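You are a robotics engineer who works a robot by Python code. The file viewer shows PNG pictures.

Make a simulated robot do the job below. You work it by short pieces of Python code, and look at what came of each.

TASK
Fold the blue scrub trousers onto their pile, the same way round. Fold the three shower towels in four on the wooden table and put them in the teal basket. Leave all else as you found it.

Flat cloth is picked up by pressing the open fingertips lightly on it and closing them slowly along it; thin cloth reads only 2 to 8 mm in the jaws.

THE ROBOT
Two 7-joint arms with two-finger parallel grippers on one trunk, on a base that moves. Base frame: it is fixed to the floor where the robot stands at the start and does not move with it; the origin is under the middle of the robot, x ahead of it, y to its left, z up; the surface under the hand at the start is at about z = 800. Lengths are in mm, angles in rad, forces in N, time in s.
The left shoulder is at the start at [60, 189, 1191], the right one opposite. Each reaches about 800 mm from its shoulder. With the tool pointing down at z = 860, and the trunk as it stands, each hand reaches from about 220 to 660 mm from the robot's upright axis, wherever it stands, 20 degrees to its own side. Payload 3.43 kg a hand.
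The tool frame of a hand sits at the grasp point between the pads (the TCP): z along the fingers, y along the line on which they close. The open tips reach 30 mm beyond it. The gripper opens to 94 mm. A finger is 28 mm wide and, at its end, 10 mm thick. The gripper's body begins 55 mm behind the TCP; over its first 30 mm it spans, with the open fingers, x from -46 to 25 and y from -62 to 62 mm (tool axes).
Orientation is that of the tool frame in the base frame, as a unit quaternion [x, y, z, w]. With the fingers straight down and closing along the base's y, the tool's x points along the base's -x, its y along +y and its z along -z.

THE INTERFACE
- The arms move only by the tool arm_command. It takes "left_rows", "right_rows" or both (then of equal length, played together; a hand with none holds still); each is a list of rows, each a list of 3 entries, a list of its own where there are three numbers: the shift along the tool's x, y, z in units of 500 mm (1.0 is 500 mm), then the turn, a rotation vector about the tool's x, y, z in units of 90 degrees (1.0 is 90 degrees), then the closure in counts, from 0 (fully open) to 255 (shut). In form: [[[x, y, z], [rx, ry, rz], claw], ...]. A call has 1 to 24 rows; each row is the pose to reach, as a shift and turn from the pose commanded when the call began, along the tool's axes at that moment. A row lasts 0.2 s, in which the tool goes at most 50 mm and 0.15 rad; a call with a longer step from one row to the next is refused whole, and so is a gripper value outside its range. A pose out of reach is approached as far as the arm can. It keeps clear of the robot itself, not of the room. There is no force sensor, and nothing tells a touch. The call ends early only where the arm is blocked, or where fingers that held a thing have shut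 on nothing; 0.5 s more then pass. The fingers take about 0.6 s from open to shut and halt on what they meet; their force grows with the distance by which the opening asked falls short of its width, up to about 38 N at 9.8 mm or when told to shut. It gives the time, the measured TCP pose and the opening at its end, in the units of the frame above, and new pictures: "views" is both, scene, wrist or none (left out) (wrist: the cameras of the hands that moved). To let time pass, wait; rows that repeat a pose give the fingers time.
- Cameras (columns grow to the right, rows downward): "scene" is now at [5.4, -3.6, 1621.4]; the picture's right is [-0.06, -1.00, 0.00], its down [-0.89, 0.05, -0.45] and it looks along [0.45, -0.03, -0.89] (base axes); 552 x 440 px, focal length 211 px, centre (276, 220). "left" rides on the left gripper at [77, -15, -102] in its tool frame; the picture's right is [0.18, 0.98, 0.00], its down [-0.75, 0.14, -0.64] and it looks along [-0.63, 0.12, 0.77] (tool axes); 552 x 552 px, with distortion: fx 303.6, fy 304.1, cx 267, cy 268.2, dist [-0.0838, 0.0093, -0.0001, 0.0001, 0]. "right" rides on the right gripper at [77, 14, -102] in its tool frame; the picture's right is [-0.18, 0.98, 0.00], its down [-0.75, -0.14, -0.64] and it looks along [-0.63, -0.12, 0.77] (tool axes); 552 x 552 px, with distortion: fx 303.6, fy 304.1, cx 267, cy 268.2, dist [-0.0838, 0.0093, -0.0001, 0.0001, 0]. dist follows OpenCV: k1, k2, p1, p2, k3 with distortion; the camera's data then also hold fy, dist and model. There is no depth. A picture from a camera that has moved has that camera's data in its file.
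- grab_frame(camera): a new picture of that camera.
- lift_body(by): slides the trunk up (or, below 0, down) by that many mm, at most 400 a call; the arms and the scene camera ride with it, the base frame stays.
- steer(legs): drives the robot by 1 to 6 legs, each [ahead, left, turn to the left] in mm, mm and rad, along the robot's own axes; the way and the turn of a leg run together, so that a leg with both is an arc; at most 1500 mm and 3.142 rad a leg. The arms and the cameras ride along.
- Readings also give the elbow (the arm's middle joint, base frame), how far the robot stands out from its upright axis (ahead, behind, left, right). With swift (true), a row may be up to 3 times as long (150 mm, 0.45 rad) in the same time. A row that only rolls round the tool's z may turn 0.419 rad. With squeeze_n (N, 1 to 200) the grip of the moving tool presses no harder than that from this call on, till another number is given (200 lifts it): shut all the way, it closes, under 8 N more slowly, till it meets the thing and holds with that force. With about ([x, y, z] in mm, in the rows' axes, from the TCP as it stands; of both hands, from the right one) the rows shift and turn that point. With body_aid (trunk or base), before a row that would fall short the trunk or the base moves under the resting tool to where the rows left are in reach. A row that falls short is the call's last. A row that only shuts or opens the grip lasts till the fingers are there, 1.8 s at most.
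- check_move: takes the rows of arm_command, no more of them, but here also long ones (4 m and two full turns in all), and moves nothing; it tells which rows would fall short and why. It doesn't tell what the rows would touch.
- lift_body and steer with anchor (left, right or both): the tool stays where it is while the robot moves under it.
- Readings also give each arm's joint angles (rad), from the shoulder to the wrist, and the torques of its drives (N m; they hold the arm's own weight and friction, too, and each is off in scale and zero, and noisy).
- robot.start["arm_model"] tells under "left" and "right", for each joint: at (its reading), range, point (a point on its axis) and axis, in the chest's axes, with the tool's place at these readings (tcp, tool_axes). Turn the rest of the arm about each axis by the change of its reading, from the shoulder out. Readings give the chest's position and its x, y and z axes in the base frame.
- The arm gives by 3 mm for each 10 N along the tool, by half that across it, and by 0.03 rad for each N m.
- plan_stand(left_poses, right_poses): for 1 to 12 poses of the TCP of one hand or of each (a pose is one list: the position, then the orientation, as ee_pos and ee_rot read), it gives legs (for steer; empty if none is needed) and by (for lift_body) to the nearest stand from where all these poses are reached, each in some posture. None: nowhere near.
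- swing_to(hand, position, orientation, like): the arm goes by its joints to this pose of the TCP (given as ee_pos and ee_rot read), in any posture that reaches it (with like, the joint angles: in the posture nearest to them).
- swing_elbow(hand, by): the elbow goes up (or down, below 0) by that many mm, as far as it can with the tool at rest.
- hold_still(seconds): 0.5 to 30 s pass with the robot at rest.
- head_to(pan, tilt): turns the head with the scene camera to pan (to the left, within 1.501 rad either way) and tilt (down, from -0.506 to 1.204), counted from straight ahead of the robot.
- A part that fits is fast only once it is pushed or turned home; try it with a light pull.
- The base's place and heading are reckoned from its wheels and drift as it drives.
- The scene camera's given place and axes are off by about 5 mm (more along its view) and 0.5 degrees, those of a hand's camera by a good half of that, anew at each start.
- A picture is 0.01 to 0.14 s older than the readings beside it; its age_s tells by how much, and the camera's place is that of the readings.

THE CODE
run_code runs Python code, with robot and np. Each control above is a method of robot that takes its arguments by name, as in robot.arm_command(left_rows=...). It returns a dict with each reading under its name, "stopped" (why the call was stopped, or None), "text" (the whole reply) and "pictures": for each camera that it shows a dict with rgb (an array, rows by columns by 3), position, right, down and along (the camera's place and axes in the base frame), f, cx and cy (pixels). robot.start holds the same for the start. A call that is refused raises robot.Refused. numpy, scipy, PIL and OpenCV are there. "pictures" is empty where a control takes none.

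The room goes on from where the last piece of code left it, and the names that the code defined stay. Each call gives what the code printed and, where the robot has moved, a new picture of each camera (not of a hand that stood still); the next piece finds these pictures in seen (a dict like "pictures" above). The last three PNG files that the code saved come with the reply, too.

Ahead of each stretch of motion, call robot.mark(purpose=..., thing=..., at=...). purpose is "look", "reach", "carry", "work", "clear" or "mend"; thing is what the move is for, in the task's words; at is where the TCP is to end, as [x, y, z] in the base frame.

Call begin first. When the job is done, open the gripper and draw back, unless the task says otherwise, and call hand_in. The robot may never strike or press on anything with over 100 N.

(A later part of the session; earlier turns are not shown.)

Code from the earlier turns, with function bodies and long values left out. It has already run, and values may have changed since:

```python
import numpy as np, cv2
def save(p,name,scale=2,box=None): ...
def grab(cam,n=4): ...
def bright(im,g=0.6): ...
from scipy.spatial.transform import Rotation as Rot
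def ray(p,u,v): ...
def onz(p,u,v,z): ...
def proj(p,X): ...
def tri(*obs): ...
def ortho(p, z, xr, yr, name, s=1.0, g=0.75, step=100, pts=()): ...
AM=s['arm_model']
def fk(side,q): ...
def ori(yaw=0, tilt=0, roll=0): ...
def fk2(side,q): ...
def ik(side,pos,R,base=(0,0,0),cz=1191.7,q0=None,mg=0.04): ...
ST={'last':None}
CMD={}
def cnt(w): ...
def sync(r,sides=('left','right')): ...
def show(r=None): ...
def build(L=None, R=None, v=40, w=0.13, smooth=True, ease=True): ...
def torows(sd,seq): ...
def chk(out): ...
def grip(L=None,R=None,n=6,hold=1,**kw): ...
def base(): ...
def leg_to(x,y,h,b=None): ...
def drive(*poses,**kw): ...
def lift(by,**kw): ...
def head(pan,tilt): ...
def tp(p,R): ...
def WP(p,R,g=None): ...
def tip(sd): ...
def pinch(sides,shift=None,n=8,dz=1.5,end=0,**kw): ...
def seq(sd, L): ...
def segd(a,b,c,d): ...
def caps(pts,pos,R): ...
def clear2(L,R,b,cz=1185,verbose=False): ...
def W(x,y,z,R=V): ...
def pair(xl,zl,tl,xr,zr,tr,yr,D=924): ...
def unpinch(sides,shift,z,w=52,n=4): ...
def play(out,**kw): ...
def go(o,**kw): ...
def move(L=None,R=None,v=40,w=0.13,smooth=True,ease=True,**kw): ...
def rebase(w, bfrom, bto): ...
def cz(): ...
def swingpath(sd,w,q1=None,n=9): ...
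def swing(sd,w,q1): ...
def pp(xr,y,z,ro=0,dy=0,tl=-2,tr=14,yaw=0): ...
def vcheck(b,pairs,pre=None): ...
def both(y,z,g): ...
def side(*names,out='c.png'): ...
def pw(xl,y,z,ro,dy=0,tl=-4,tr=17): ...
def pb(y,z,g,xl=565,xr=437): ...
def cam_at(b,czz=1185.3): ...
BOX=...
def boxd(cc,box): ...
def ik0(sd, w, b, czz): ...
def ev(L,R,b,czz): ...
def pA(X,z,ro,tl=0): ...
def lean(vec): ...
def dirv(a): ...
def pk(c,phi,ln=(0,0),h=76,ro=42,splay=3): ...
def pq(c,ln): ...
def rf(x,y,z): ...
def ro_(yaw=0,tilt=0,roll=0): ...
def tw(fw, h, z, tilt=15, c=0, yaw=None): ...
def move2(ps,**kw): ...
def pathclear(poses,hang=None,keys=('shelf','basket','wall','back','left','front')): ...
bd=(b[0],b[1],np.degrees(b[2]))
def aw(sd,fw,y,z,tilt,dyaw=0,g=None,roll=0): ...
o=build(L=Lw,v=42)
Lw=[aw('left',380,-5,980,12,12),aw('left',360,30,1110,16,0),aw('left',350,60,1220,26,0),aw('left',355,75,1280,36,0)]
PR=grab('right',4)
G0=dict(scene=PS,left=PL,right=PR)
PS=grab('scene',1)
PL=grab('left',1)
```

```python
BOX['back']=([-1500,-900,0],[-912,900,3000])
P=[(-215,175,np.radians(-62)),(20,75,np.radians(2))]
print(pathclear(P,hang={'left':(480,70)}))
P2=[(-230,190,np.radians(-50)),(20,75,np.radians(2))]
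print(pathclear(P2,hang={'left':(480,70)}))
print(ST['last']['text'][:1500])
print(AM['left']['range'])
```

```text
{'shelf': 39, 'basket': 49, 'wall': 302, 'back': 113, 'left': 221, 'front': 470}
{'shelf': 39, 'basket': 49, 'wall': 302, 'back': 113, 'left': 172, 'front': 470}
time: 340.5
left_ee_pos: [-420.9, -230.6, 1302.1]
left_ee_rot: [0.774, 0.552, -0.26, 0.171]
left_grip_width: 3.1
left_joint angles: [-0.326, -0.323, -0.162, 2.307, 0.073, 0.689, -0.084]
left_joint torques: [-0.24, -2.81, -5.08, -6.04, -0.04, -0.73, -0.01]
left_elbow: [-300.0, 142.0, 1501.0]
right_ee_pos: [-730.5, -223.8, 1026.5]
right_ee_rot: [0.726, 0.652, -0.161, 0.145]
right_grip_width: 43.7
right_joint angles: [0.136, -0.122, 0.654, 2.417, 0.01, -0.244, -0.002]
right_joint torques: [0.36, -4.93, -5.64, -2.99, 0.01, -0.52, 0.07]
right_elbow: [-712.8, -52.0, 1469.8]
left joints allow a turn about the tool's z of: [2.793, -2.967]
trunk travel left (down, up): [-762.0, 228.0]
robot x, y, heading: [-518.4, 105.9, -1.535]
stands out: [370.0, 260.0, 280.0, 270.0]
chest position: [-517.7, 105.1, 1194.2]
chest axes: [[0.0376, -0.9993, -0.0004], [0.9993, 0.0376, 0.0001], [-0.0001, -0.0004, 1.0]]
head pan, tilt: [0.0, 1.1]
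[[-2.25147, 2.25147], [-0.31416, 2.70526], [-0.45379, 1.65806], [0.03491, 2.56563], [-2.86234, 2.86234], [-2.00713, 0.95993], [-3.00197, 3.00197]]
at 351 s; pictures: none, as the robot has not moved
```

```python
robot.mark(purpose='carry',thing='orange shower towel',at=[355.,160.,1300.])
r=drive(*P);show()
PS=grab('scene',1);PL=grab('left',1);PR=grab('right',1)
save(bright(PS['rgb'],0.8),'s.png',2)
save(bright(PL['rgb'],0.8),'t1.png',1.4);save(bright(PR['rgb'],0.8),'t2.png',1.4);side('t1.png','t2.png',out='h.png')
```

```text
t 356.4 stopped None base [14.0, 69.1, 0.002] cz 1194.2
  left [351.3, 153.7, 1301.8] d [0. 0. 0.] drot [0. 0. 0.] w 2.9 q [-0.332, -0.323, -0.168, 2.316, 0.066, 0.679, -0.08] tq [0.36, -2.24, -5.21, -5.8, 0.07, -0.82, 0.0]
  right [333.5, -154.7, 1026.6] d [0. 0. 0.] drot [0. 0. 0.] w 43.7 q [0.136, -0.124, 0.654, 2.419, 0.01, -0.244, -0.002] tq [0.39, -4.43, -5.34, -3.11, -0.01, -0.56, 0.09]
at 358 s; pictures: scene, right, left, s.png, h.png
```

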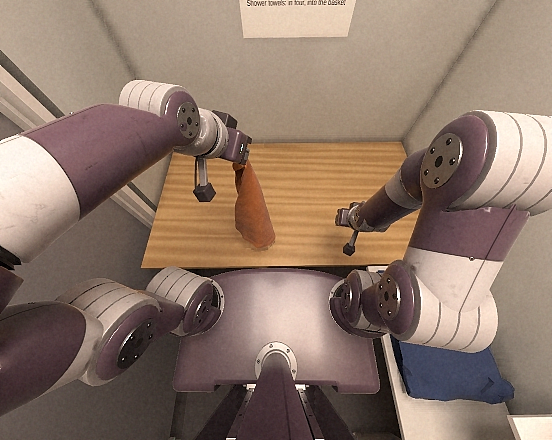

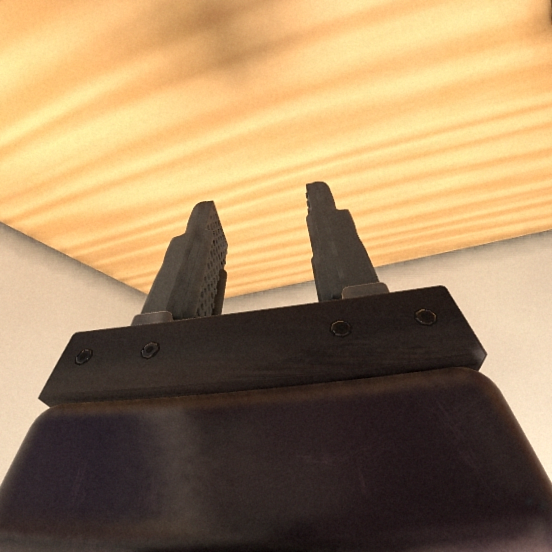

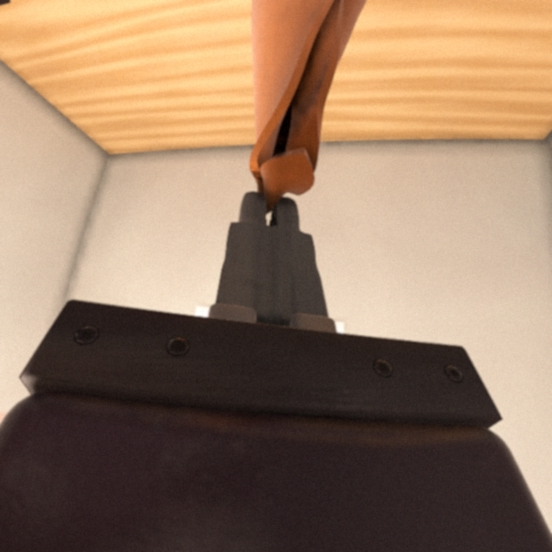

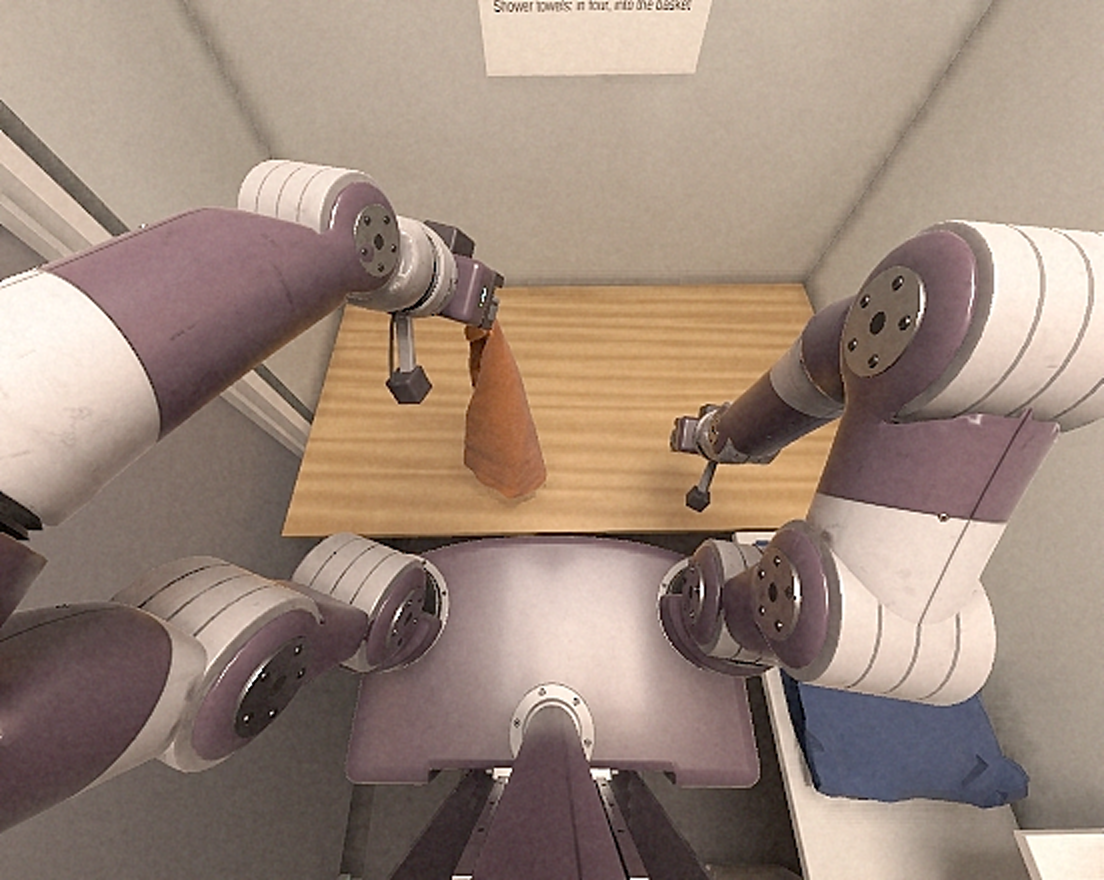

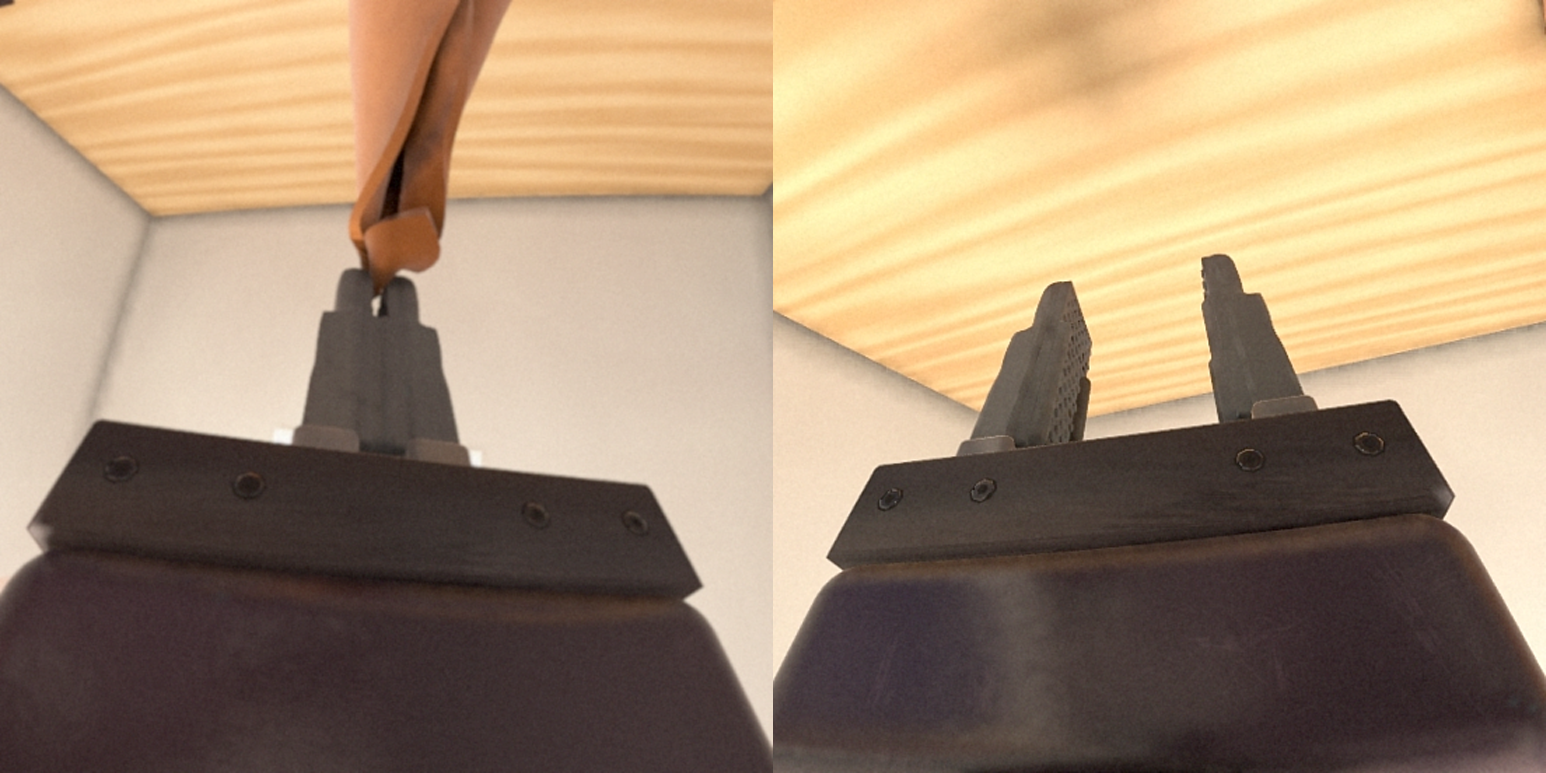

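```python
def awr(sd,fw,y,z,tilt,spin=0,g=None):
    sg=1 if sd=='left' else -1;az=np.degrees(np.arctan2(y-sg*189,fw-60))
    return WP(rf(fw,y,z),ro_(az,tilt)*Rot.from_euler('z',-spin,degrees=True),g)
b=base();bd=(b[0],b[1],np.degrees(b[2]))
Lw=[awr('left',410,0,1295,38,40),awr('left',450,-85,1290,40,85)]
Rw=[aw('right',330,-260,975,24),aw('right',325,-295,950,25)]
L2=[awr('left',455,-40,1215,30,80),awr('left',460,80,1080,18,55),awr('left',465,220,945,12,25),awr('left',465,330,860,10,5),awr('left',465,390,835,10,0)]
for l,r_ in zip(Lw,Rw): print(ev(l,r_,bd,cz()))
for l in L2:
    q,e,pts=ik0('left',l,b,cz());print(ev(l,Rw[-1],bd,cz()),round(boxd(caps(pts,l[0],l[1]),BOX['left'])))
print(chk(build(L=Lw,R=Rw,v=30)))
```

```text
{'err': [0, 0], 'arms': 178, 'shelf': 233, 'wall': 370, 'q': [[0.0, 0.7, 0.7], [0.0, -0.3, -0.0]]}
{'err': [0, 0], 'arms': 115, 'shelf': 233, 'wall': 342, 'q': [[0.0, 0.6, 1.5], [0.0, -0.4, -0.0]]}
{'err': [0, 0], 'arms': 151, 'shelf': 233, 'wall': 342, 'q': [[0.0, 0.6, 1.4], [0.0, -0.4, -0.0]]} 267
{'err': [0, 0], 'arms': 231, 'shelf': 233, 'wall': 342, 'q': [[0.0, 0.5, 1.0], [0.0, -0.4, -0.0]]} 267
{'err': [0, 0], 'arms': 238, 'shelf': 233, 'wall': 342, 'q': [[0.0, 0.2, 0.4], [0.0, -0.4, -0.0]]} 241
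{'err': [0, 0], 'arms': 238, 'shelf': 233, 'wall': 342, 'q': [[-0.0, 0.2, 0.1], [0.0, -0.4, -0.0]]} 134
{'err': [0, 0], 'arms': 238, 'shelf': 233, 'wall': 342, 'q': [[-0.0, 0.2, 0.0], [0.0, -0.4, -0.0]]} 77
every row is in reach
at 361 s; pictures: scene
```

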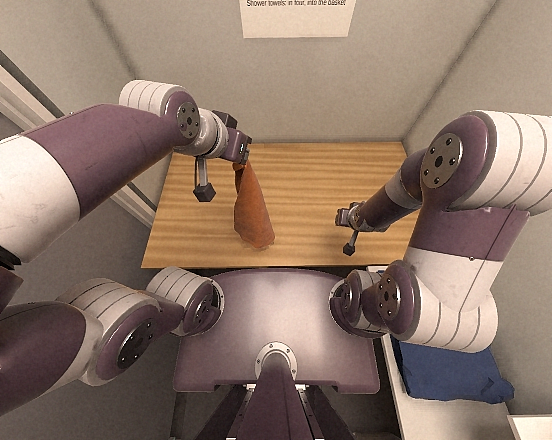

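```python
cl=[ev(l,CMD['right'],bd,cz())['arms'] for l in Lw+L2];print(cl)
robot.mark(purpose='work',thing='orange shower towel (spread on the table)',at=[float(a) for a in L2[-1][0]])
if min(cl)>60: move(L=Lw,v=25,w=0.13)
else: move(L=Lw,R=Rw,v=25,w=0.13)
show()
PS=grab('scene',1);PL=grab('left',1);PR=grab('right',1)
save(bright(PS['rgb'],0.8),'s.png',4,(200,110,420,290))
```

```text
[164, 98, 132, 201, 238, 238, 238]
t 363.1 stopped None base [14.0, 69.1, 0.002] cz 1194.2
  left [448.8, -4.0, 1313.1] d [ 0.4 -0.1  0.1] drot [ 0.003 -0.001 -0.002] w 2.9 q [-0.611, 0.141, -0.14, 1.841, -0.003, 0.6, 1.484] tq [0.12, -9.93, -8.05, -5.98, -0.05, -0.9, 0.03]
  right [333.5, -154.8, 1026.6] d [ 0.  -0.1  0. ] drot [0. 0. 0.] w 43.7 q [0.136, -0.124, 0.654, 2.419, 0.01, -0.244, -0.002] tq [0.33, -4.43, -5.44, -3.07, 0.01, -0.59, 0.09]
at 365 s; pictures: scene, left, s.png
```

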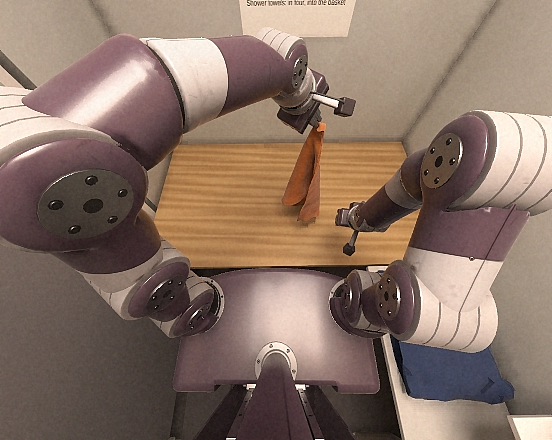

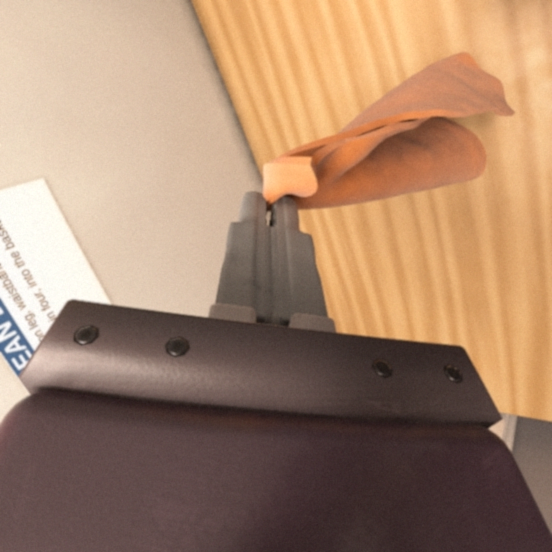

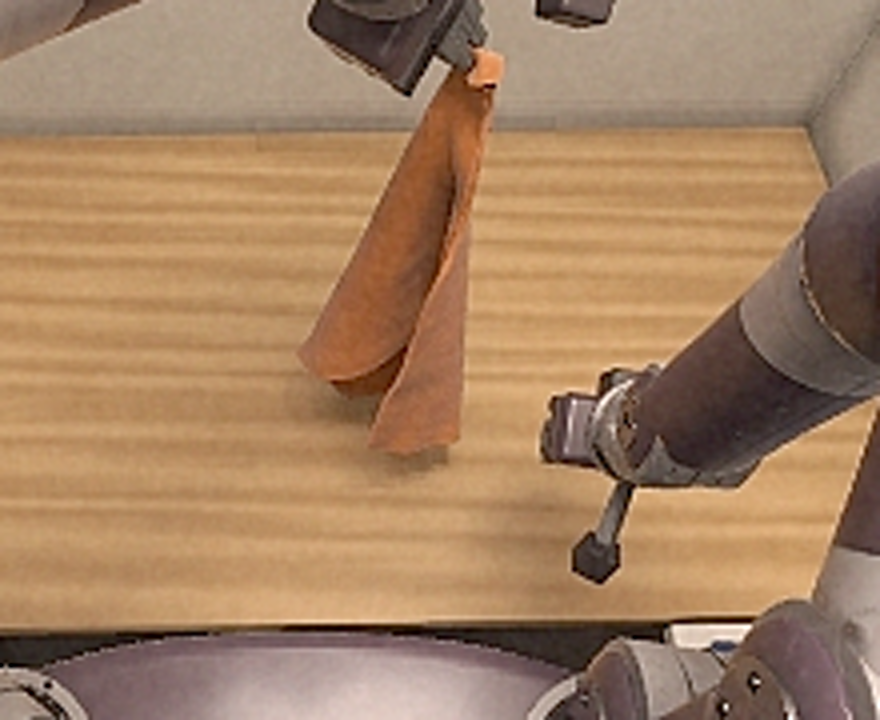

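```python
PS=grab('scene',3);PL=grab('left',3)
save(bright(PS['rgb'],0.8),'t1.png',7,(260,115,340,235));save(bright(PL['rgb'],1.0),'t2.png',3.5,(250,20,540,230));side('t1.png','t2.png',out='a.png')
print(tip('left'))
```

```text
[ 464.16909989  -14.9998306  1290.        ]
at 369 s; pictures: a.png
```

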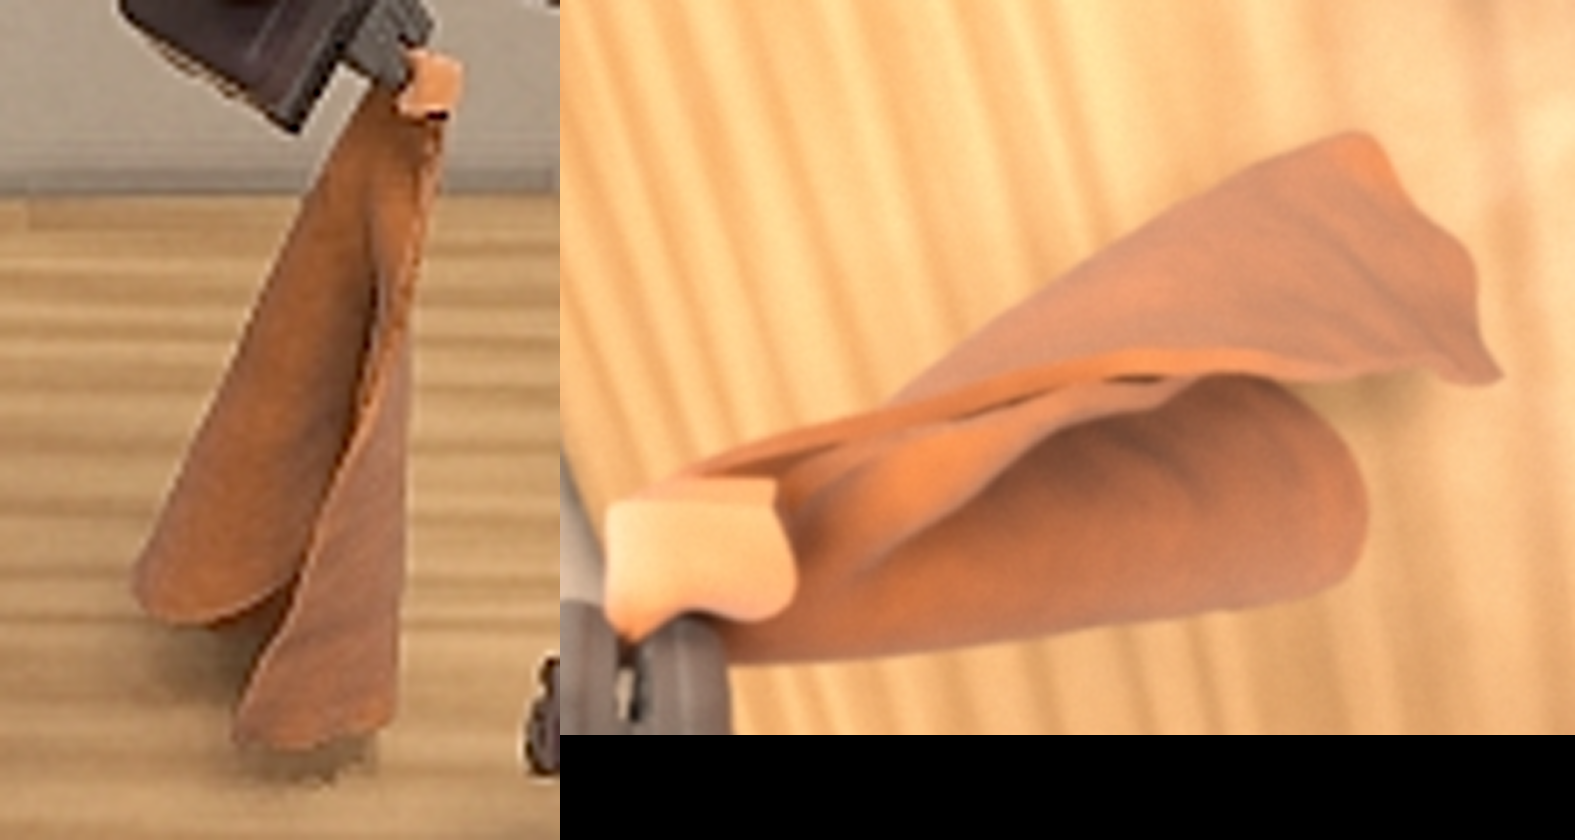

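```python
def S(u,v): return (PS,260+(u+0.5)/7-0.5,115+(v+0.5)/7-0.5)
def Lc(u,v): return (PL,250+(u-560+0.5)/3.5-0.5,20+(v+0.5)/3.5-0.5)
print('C2',tri(S(237,742),Lc(1503,375)))
print('bulge',tri(S(392,728),Lc(1355,131)))
print('C1',tri(S(445,116),Lc(773,480)))
# epipolar matching of the free edge
eS=np.array([(237,742),(240,720),(262,670),(290,620),(305,560),(325,495),(355,440),(378,370),(400,300),(415,230),(428,160)],float)
eL=np.array([(1503,375),(1480,386),(1440,370),(1400,372),(1330,380),(1270,368),(1200,372),(1130,374),(1050,385),(950,410),(850,438),(720,475)],float)
def dens(e,n=200):
    s=np.r_[0,np.cumsum(np.linalg.norm(np.diff(e,axis=0),axis=1))];t=np.linspace(0,s[-1],n);return np.stack([np.interp(t,s,e[:,k]) for k in(0,1)],1)
DL=dens(eL)
for e in eS:
    best=min((tri(S(*e),Lc(*q)) for q in DL),key=lambda x:x[1][0]);print(e,best)
print(PS['position'],PL['position'])
```

```text
C2 (array([385. ,   9.2, 903. ]), [6.7, 6.7])
bulge (array([422.8, -90.2, 843.3]), [5.0, 5.0])
C1 (array([ 437. ,  -39.5, 1273. ]), [4.0, 4.0])
[237. 742.] (array([385. ,   9.2, 903. ]), [6.7, 6.7])
[240. 720.] (array([384. ,   8. , 929.2]), [5.0, 5.0])
[262. 670.] (array([380.1,   1.8, 989.9]), [5.0, 5.0])
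[290. 620.] (array([ 376. ,   -4.9, 1044.7]), [6.2, 6.2])
[305. 560.] (array([ 373.7,   -8. , 1095.6]), [3.8, 3.8])
[325. 495.] (array([ 382. ,  -14.3, 1129.6]), [2.2, 2.2])
[355. 440.] (array([ 368.1,  -16.7, 1183.5]), [3.4, 3.4])
[378. 370.] (array([ 365.9,  -19.8, 1224. ]), [2.2, 2.2])
[400. 300.] (array([ 364.1,  -22.3, 1259.4]), [1.0, 1.0])
[415. 230.] (array([ 403.4,  -33.3, 1250.9]), [0.0, 0.0])
[428. 160.] (array([ 420.9,  -36.7, 1265.4]), [0.0, 0.0])
[  17.4   69.5 1624.2] [ 355.7  -35.3 1394.5]
at 369 s; pictures: none, as the robot has not moved
```

```python
L2=[awr('left',445,-85,1282,38,118),awr('left',455,-40,1238,32,114),awr('left',490,115,1112,20,88),awr('left',520,265,990,14,50),awr('left',535,345,925,12,20)]
for l in L2:
    q,e,pts=ik0('left',l,b,cz());print(ev(l,CMD['right'],bd,cz()),round(boxd(caps(pts,l[0],l[1]),BOX['left'])))
robot.mark(purpose='work',thing='orange shower towel (spread on the table)',at=[float(a) for a in L2[-1][0]])
move(L=L2,v=32,w=0.125);show()
PS=grab('scene',3);PL=grab('left',1);PR=grab('right',1)
ortho(PS,803,(250,750),(-150,520),'o.png',s=1.8,g=0.8,step=50)
```

```text
{'err': [0, 0], 'arms': 116, 'shelf': 233, 'wall': 398, 'q': [[0.0, 0.6, 2.1], [0.0, -0.3, -0.0]]} 267
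{'err': [0, 0], 'arms': 150, 'shelf': 233, 'wall': 398, 'q': [[0.0, 0.6, 2.0], [0.0, -0.3, -0.0]]} 267
{'err': [0, 0], 'arms': 230, 'shelf': 233, 'wall': 398, 'q': [[0.0, 0.5, 1.5], [0.0, -0.3, -0.0]]} 267
{'err': [0, 0], 'arms': 238, 'shelf': 233, 'wall': 398, 'q': [[0.0, 0.4, 0.9], [0.0, -0.3, -0.0]]} 211
{'err': [0, 0], 'arms': 238, 'shelf': 233, 'wall': 398, 'q': [[-0.0, 0.4, 0.3], [0.0, -0.3, -0.0]]} 124
t 374.3 stopped None base [14.0, 69.1, 0.002] cz 1194.2
  left [542.8, 413.6, 953.8] d [ 0.4  0.4 -0.5] drot [-0.    -0.003  0.002] w 2.9 q [0.316, 0.841, 0.15, 1.548, -0.003, 0.389, 0.356] tq [-0.57, -16.16, -9.92, -4.16, -0.27, -0.31, -0.11]
  right [333.9, -154.4, 1026.6] d [0.4 0.3 0. ] drot [0. 0. 0.] w 43.7 q [0.136, -0.124, 0.654, 2.419, 0.01, -0.244, -0.002] tq [0.35, -4.23, -5.41, -3.15, 0.08, -0.57, 0.04]
at 375 s; pictures: scene, left, o.png
```

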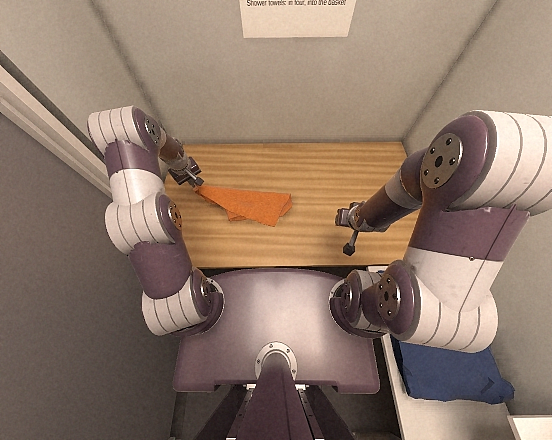

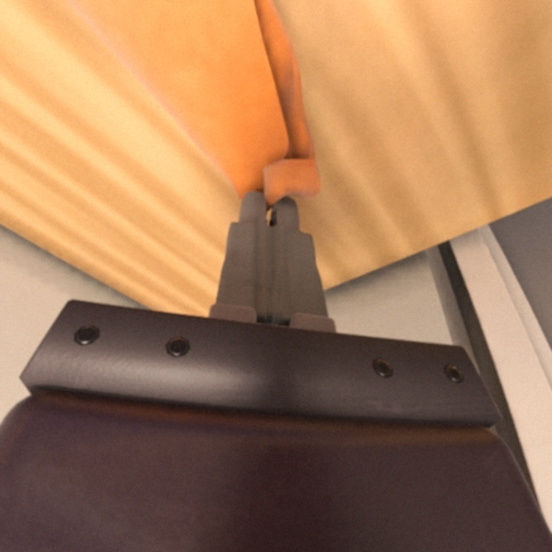

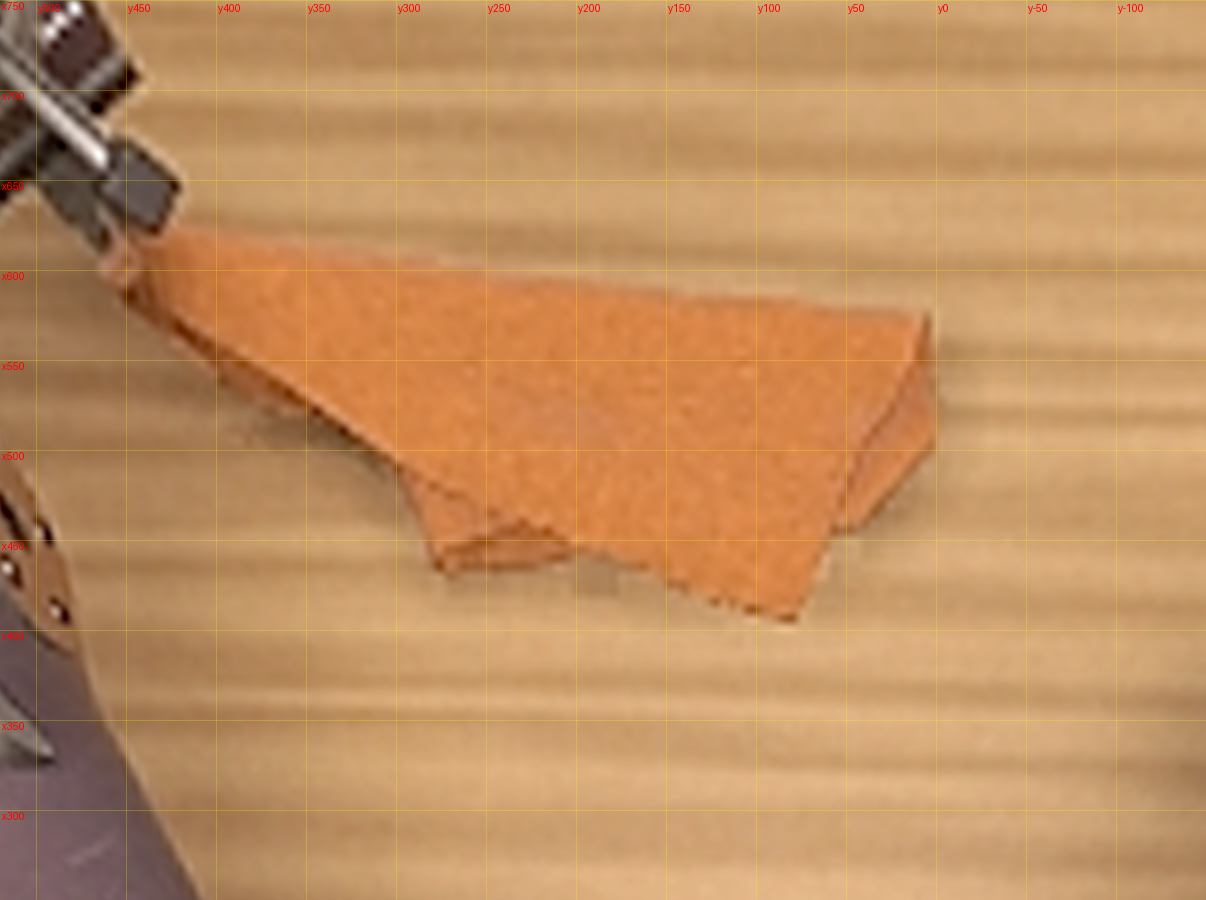

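```python
Rw=[aw('right',385,-110,950,6,g=42),WP((428,50,880),ori(15,8),40),WP((439,95,835),ori(-16,13),40)]
for w in Rw: print(ev(CMD['left'],w,bd,cz()))
robot.mark(purpose='reach',thing='orange shower towel',at=[442.,96.,833.])
move(R=Rw,v=38,w=0.12);show()
PR=grab('right',3)
ortho(PR,804,(360,520),(10,190),'o.png',s=4,g=1.1,step=20,pts=[(442,96),(442+7,96+24),(442-7,96-24)])
```

```text
{'err': [0, 0], 'arms': 237, 'shelf': 233, 'wall': 428, 'q': [[-0.0, 0.4, 0.3], [0.0, 0.2, -0.0]]}
{'err': [0, 0], 'arms': 187, 'shelf': 233, 'wall': 428, 'q': [[-0.0, 0.4, 0.3], [-0.2, 0.2, 0.4]]}
{'err': [0, 0], 'arms': 142, 'shelf': 233, 'wall': 428, 'q': [[-0.0, 0.4, 0.3], [-0.6, 0.3, 1.5]]}
right hand would fall short: row 5, 6 (row 5: joint 4, 5 at its end (1 is at the shoulder); short by 34.0 mm and 0.087 rad; another posture of the arm reaches the last pose; with body_aid the robot looks for a place from which the rows are in reach)
Traceback (most recent call last):
  File "code109", line 4, in <module>
    move(R=Rw,v=38,w=0.12);show()
    ~~~~^^^^^^^^^^^^^^^^^^
  File "code30", line 19, in move
    return go(build(L,R,v,w,smooth,ease),**kw)
  File "code30", line 16, in go
    if 'every row' not in t: print(t);raise RuntimeError('not in reach')
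                                      ^^^^^^^^^^^^^^^^^^^^^^^^^^^^^^^^^^
RuntimeError: not in reach
at 375 s; pictures: scene
```

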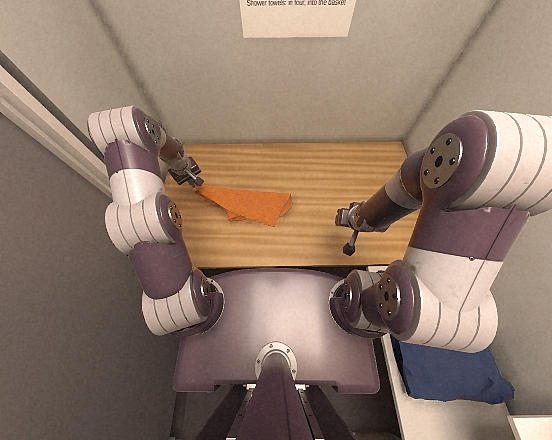

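```python
w=WP((439,95,840),ori(-16,13),40)
q1,e,_=ik0('right',w,base(),cz());print(q1.round(2),e)
swingpath('right',w,q1)
# alternative: dense in-plane waypoints
Rw=[aw('right',345,-195,988,18,g=43),aw('right',362,-160,975,11,g=43),aw('right',385,-110,950,4,g=42),WP((428,50,880),ori(15,6),40),WP((439,95,835),ori(-16,13),40)]
o=build(R=Rw,v=38,w=0.12);print(chk(o))
```

```text
[-0.63  0.61  0.85  1.28 -0.62  0.31  1.49] 0.003797339882871137
    [ 347. -157.  999.]    [ 374. -129.  984.]    [396. -98. 968.]    [414. -66. 949.]    [427. -33. 929.]    [435.  -0. 907.]    [440.  32. 885.]    [441.  64. 862.]    [439.  95. 840.]
every row is in reach
at 375 s; pictures: scene
```

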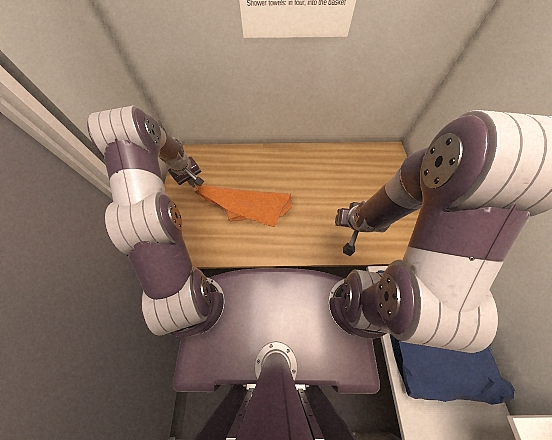

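```python
robot.mark(purpose='reach',thing='orange shower towel',at=[442.,96.,833.])
swing('right',w,q1);show()
PR=grab('right',3)
ortho(PR,804,(360,520),(10,190),'o.png',s=4,g=1.1,step=20,pts=[(442,96),(442+7,96+24),(442-7,96-24)])
```

```text
t 377.4 stopped None base [14.0, 69.1, 0.002] cz 1190.8
  left [543.0, 413.5, 953.9] d [ 0.6  0.3 -0.4] drot [-0.001  0.001 -0.003] w 2.9 q [0.316, 0.911, -0.009, 1.644, 0.0, 0.387, 0.349] tq [0.25, -16.5, -9.57, -3.7, -0.24, -0.27, -0.1]
  right [432.0, 96.9, 868.9] d [0. 0. 0.] drot [0. 0. 0.] w 43.7 q [-0.627, 0.604, 0.855, 1.286, -0.62, 0.311, 1.487] tq [0.31, -12.77, -7.65, -3.77, -0.14, -0.22, 0.12]
at 377 s; pictures: scene, right, o.png
```

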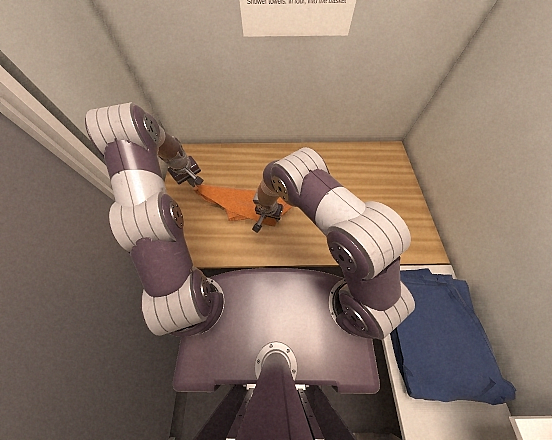

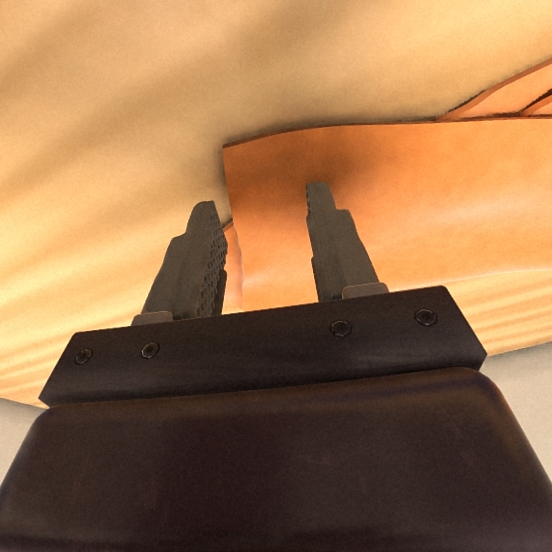

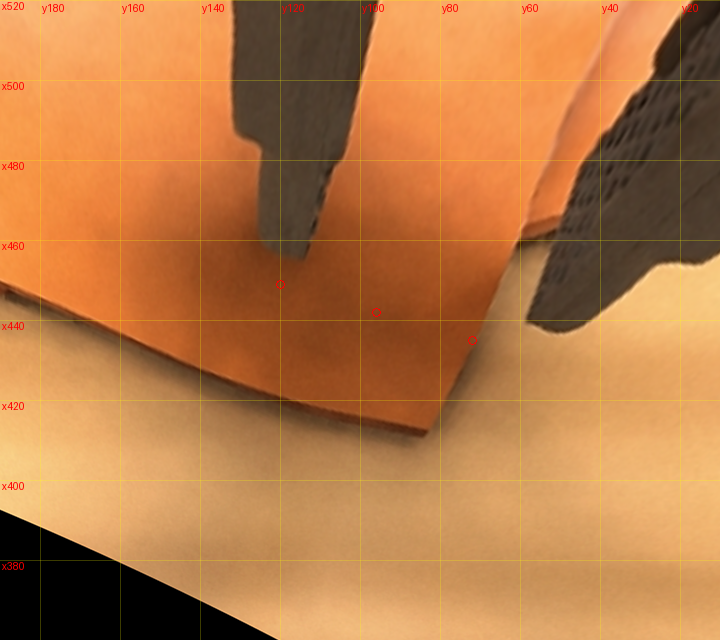

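```python
move(R=[WP((435,104,815),ori(-16,14),40),WP((435,105,803.5),ori(-16,14),40)],v=15);show()
pinch(['right'],n=6,dz=1.5);show()
robot.mark(purpose='work',thing='orange shower towel (spread)',at=[420.,80.,910.])
move(R=[WP((432,100,835),ori(-12,13),0),WP((420,80,885),ori(0,12),0)],v=30);show()
```

```text
t 378.5 stopped None base [14.0, 69.0, 0.002] cz 1190.9
  left [542.6, 413.1, 954.2] d [ 0.2 -0.1 -0.1] drot [-0.    -0.001 -0.003] w 2.9 q [0.316, 0.911, -0.009, 1.644, 0.0, 0.386, 0.349] tq [-0.36, -16.27, -9.78, -3.63, -0.17, -0.3, -0.1]
  right [428.1, 107.0, 835.0] d [ 0.1 -0.   2.4] drot [-0.    -0.003  0.   ] w 39.8 q [-0.66, 0.682, 0.932, 1.148, -0.717, 0.304, 1.62] tq [-0.32, -10.2, -5.33, -2.85, 0.01, -0.45, 0.11]
t 386.3 stopped None base [14.0, 69.1, 0.002] cz 1190.8
  left [542.8, 413.5, 954.0] d [ 0.4  0.3 -0.3] drot [-0.001  0.001 -0.001] w 2.9 q [0.316, 0.911, -0.009, 1.644, 0.0, 0.387, 0.347] tq [-0.14, -16.32, -9.53, -3.73, -0.21, -0.32, -0.12]
  right [428.0, 107.2, 835.3] d [-0.   0.2  1.2] drot [ 0.001 -0.003  0.001] w 4.0 q [-0.66, 0.674, 0.942, 1.147, -0.726, 0.298, 1.63] tq [0.52, -10.5, -5.9, -2.63, -0.03, 0.03, 0.03]
t 387.4 stopped None base [14.0, 69.1, 0.002] cz 1190.7
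  left [542.7, 413.1, 953.7] d [ 0.3 -0.1 -0.6] drot [-0.002  0.003 -0.001] w 2.9 q [0.316, 0.911, -0.009, 1.644, 0.005, 0.389, 0.346] tq [0.91, -17.26, -10.18, -4.09, -0.34, -0.66, -0.1]
  right [414.5, 80.4, 915.6] d [0.7 0.4 1.3] drot [ 0.006 -0.001 -0.003] w 4.0 q [-0.585, 0.449, 0.763, 1.569, -0.559, 0.211, 1.127] tq [0.7, -9.95, -6.79, -2.24, -0.13, 0.34, -0.07]
at 388 s; pictures: scene, right
```

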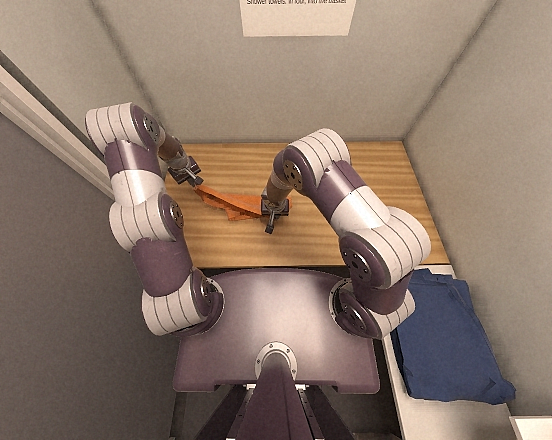

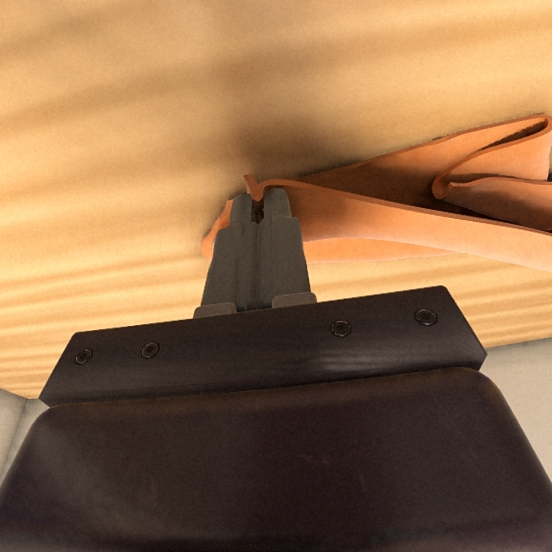

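```python
ps=[[awr('left',495,300,975,12,8),aw('right',400,-28,945,10,-10)],
    [awr('left',420,225,1085,13,0),aw('right',372,-112,1075,13,0)],
    tw(350,170,1180,18)]
for p in ps: print(ev(p[0],p[1],bd,cz()), round(np.linalg.norm((p[0][0]+30*p[0][1].apply([0,0,1]))-(p[1][0]+30*p[1][1].apply([0,0,1])))))
o=build(L=[p[0] for p in ps],R=[p[1] for p in ps],v=34)
print([round(np.linalg.norm((a[0]+30*a[1].apply([0,0,1]))-(c[0]+30*c[1].apply([0,0,1])))) for a,c in zip(o['left'],o['right'])])
robot.mark(purpose='work',thing='orange shower towel (spread)',at=[float(a) for a in ps[-1][0][0]])
go(o);show()
PS=grab('scene',1);save(bright(PS['rgb'],0.8),'s.png',4,(170,130,390,290))
```

```text
{'err': [0, 0], 'arms': 187, 'shelf': 233, 'wall': 428, 'q': [[0.0, 0.4, 0.1], [-0.1, 0.2, 0.3]]} 343
{'err': [0, 0], 'arms': 208, 'shelf': 233, 'wall': 426, 'q': [[0.0, 0.5, -0.0], [0.0, 0.5, -0.0]]} 341
{'err': [0, 0], 'arms': 204, 'shelf': 233, 'wall': 425, 'q': [[0.0, 0.7, -0.0], [-0.0, 0.7, 0.0]]} 340
[355, 346, 341, 339, 340, 341, 340, 340, 340, 340, 340]
t 391.6 stopped None base [14.0, 69.1, 0.002] cz 1196.0
  left [353.8, 240.7, 1208.6] d [-0.6  0.3  0.1] drot [ 0.002  0.001 -0.001] w 2.9 q [-0.066, -0.171, -0.061, 2.351, -0.002, 0.709, 0.002] tq [-0.09, -4.41, -6.0, -4.95, -0.17, -0.39, -0.1]
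  right [355.4, -101.2, 1208.5] d [ 0.3 -0.4 -0. ] drot [-0.     0.001 -0.003] w 4.0 q [-0.061, -0.232, 0.061, 2.283, 0.0, 0.717, -0.002] tq [0.51, -3.2, -4.77, -6.17, 0.02, -0.55, 0.18]
at 392 s; pictures: scene, right, left, s.png
```

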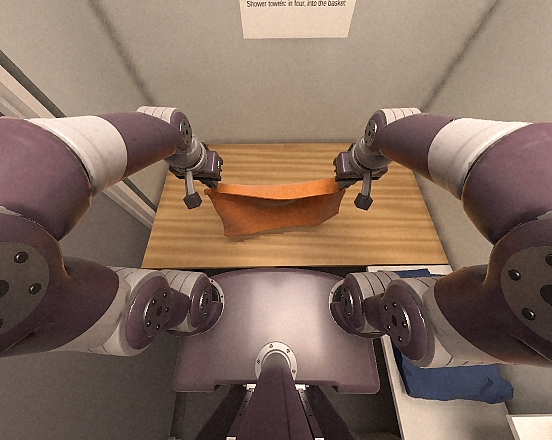

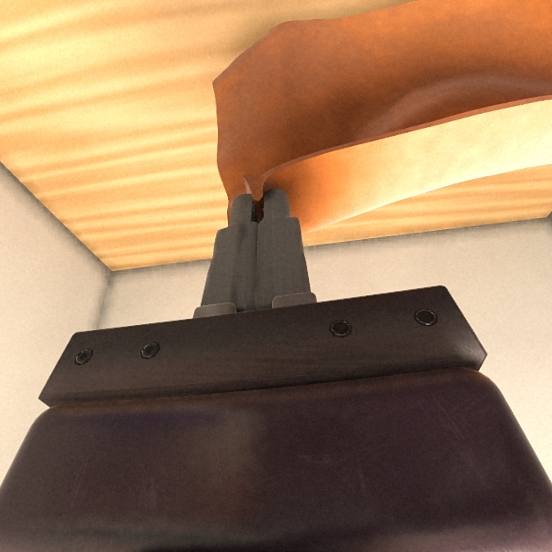

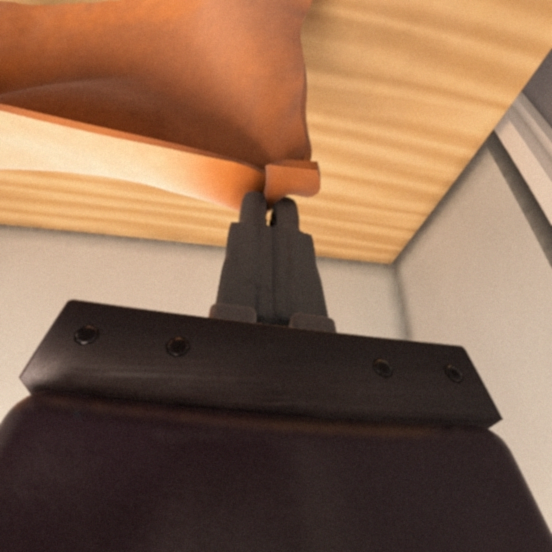

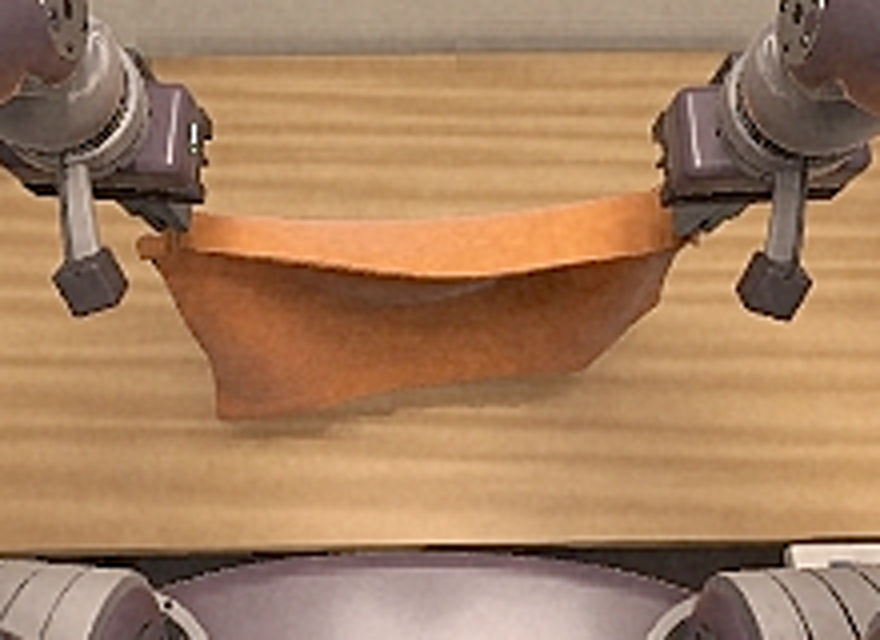

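```python
show()
PS=grab('scene',3);PL=grab('left',2);PR=grab('right',2)
save(bright(PS['rgb'],0.8),'s.png',5,(180,150,380,270))
save(bright(PL['rgb'],0.9),'t1.png',1.5,(0,0,552,300));save(bright(PR['rgb'],0.9),'t2.png',1.5,(0,0,552,300));side('t2.png','t1.png',out='h.png')
print(tip('left'),tip('right'))
```

```text
t 391.6 stopped None base [14.0, 69.1, 0.002] cz 1196.0
  left [353.8, 240.7, 1208.6] d [-0.6  0.3  0.1] drot [ 0.002  0.001 -0.001] w 2.9 q [-0.066, -0.171, -0.061, 2.351, -0.002, 0.709, 0.002] tq [-0.09, -4.41, -6.0, -4.95, -0.17, -0.39, -0.1]
  right [355.4, -101.2, 1208.5] d [ 0.3 -0.4 -0. ] drot [-0.     0.001 -0.003] w 4.0 q [-0.061, -0.232, 0.061, 2.283, 0.0, 0.717, -0.002] tq [0.51, -3.2, -4.77, -6.17, 0.02, -0.55, 0.18]
[ 363.65930023  239.79965953 1180.        ] [ 364.33929977 -100.19966047 1180.        ]
at 396 s; pictures: s.png, h.png
```

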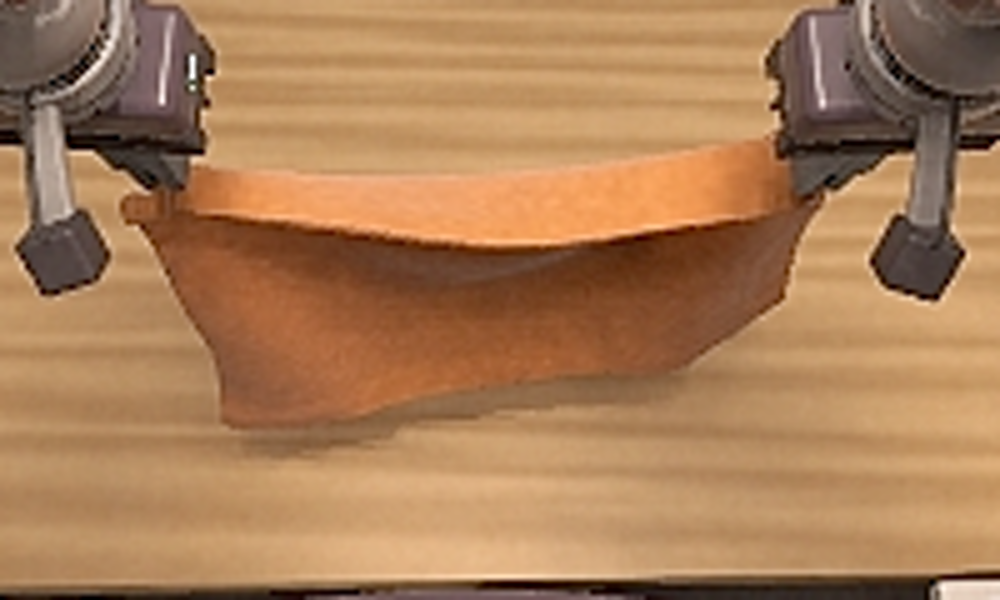

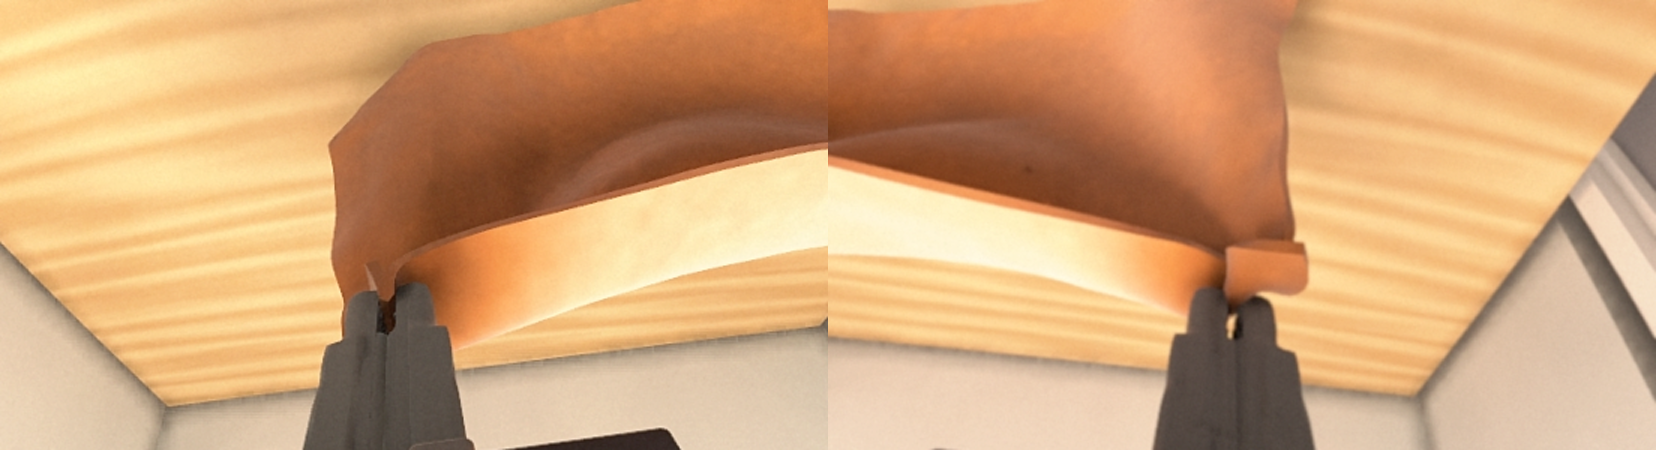

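```python
print('R low',tri((PS,336.2,209.2),(PR,219.8,97.8)))
print('R bulge',tri((PS,316.5,223.2),(PR,281,31)))
print('L low',[onz(PS,224.2,235,z).round(0) for z in(860,880,900)])
print('L corner top',tri((PS,205,193.5),(PL,318,162)))
```

```text
R low (array([ 399.8, -143.4,  972.9]), [6.3, 6.3])
R bulge (array([362.1, -75.5, 934.1]), [6.0, 6.0])
L low [array([341., 274., 860.]), array([332., 269., 880.]), array([324., 263., 900.])]
L corner top (array([ 331.1,  256.9, 1167.3]), [2.8, 2.8])
at 396 s; pictures: none, as the robot has not moved
```

```python
H=172
ps=[tw(325,H,1135,14),tw(335,H,1095,14),tw(405,H,1060,14),tw(485,H,990,16),tw(562,H,918,18)]
robot.mark(purpose='work',thing='orange shower towel (first fold)',at=[float(a) for a in ps[-1][0][0]])
move2(ps,v=26);show()
PS=grab('scene',3);PL=grab('left',2);PR=grab('right',2)
ortho(PS,803,(300,700),(-220,360),'o.png',s=2,g=0.8,step=50)
```

```text
t 400.1 stopped None base [14.0, 69.1, 0.002] cz 1196.2
  left [567.2, 242.9, 945.9] d [ 0.8  0.4 -0.6] drot [ 0.001  0.003 -0.002] w 2.9 q [-0.033, 0.827, 0.169, 1.635, -0.007, 0.199, 0.005] tq [0.03, -16.35, -9.31, -3.33, -0.17, -0.48, -0.09]
  right [568.1, -102.3, 946.3] d [ 1.  -0.2 -0.2] drot [-0.001  0.003 -0.004] w 4.0 q [-0.033, 0.77, 0.286, 1.559, -0.007, 0.216, 0.009] tq [0.65, -14.41, -8.24, -4.42, 0.04, -0.56, 0.22]
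at 400 s; pictures: scene, right, left, o.png
```

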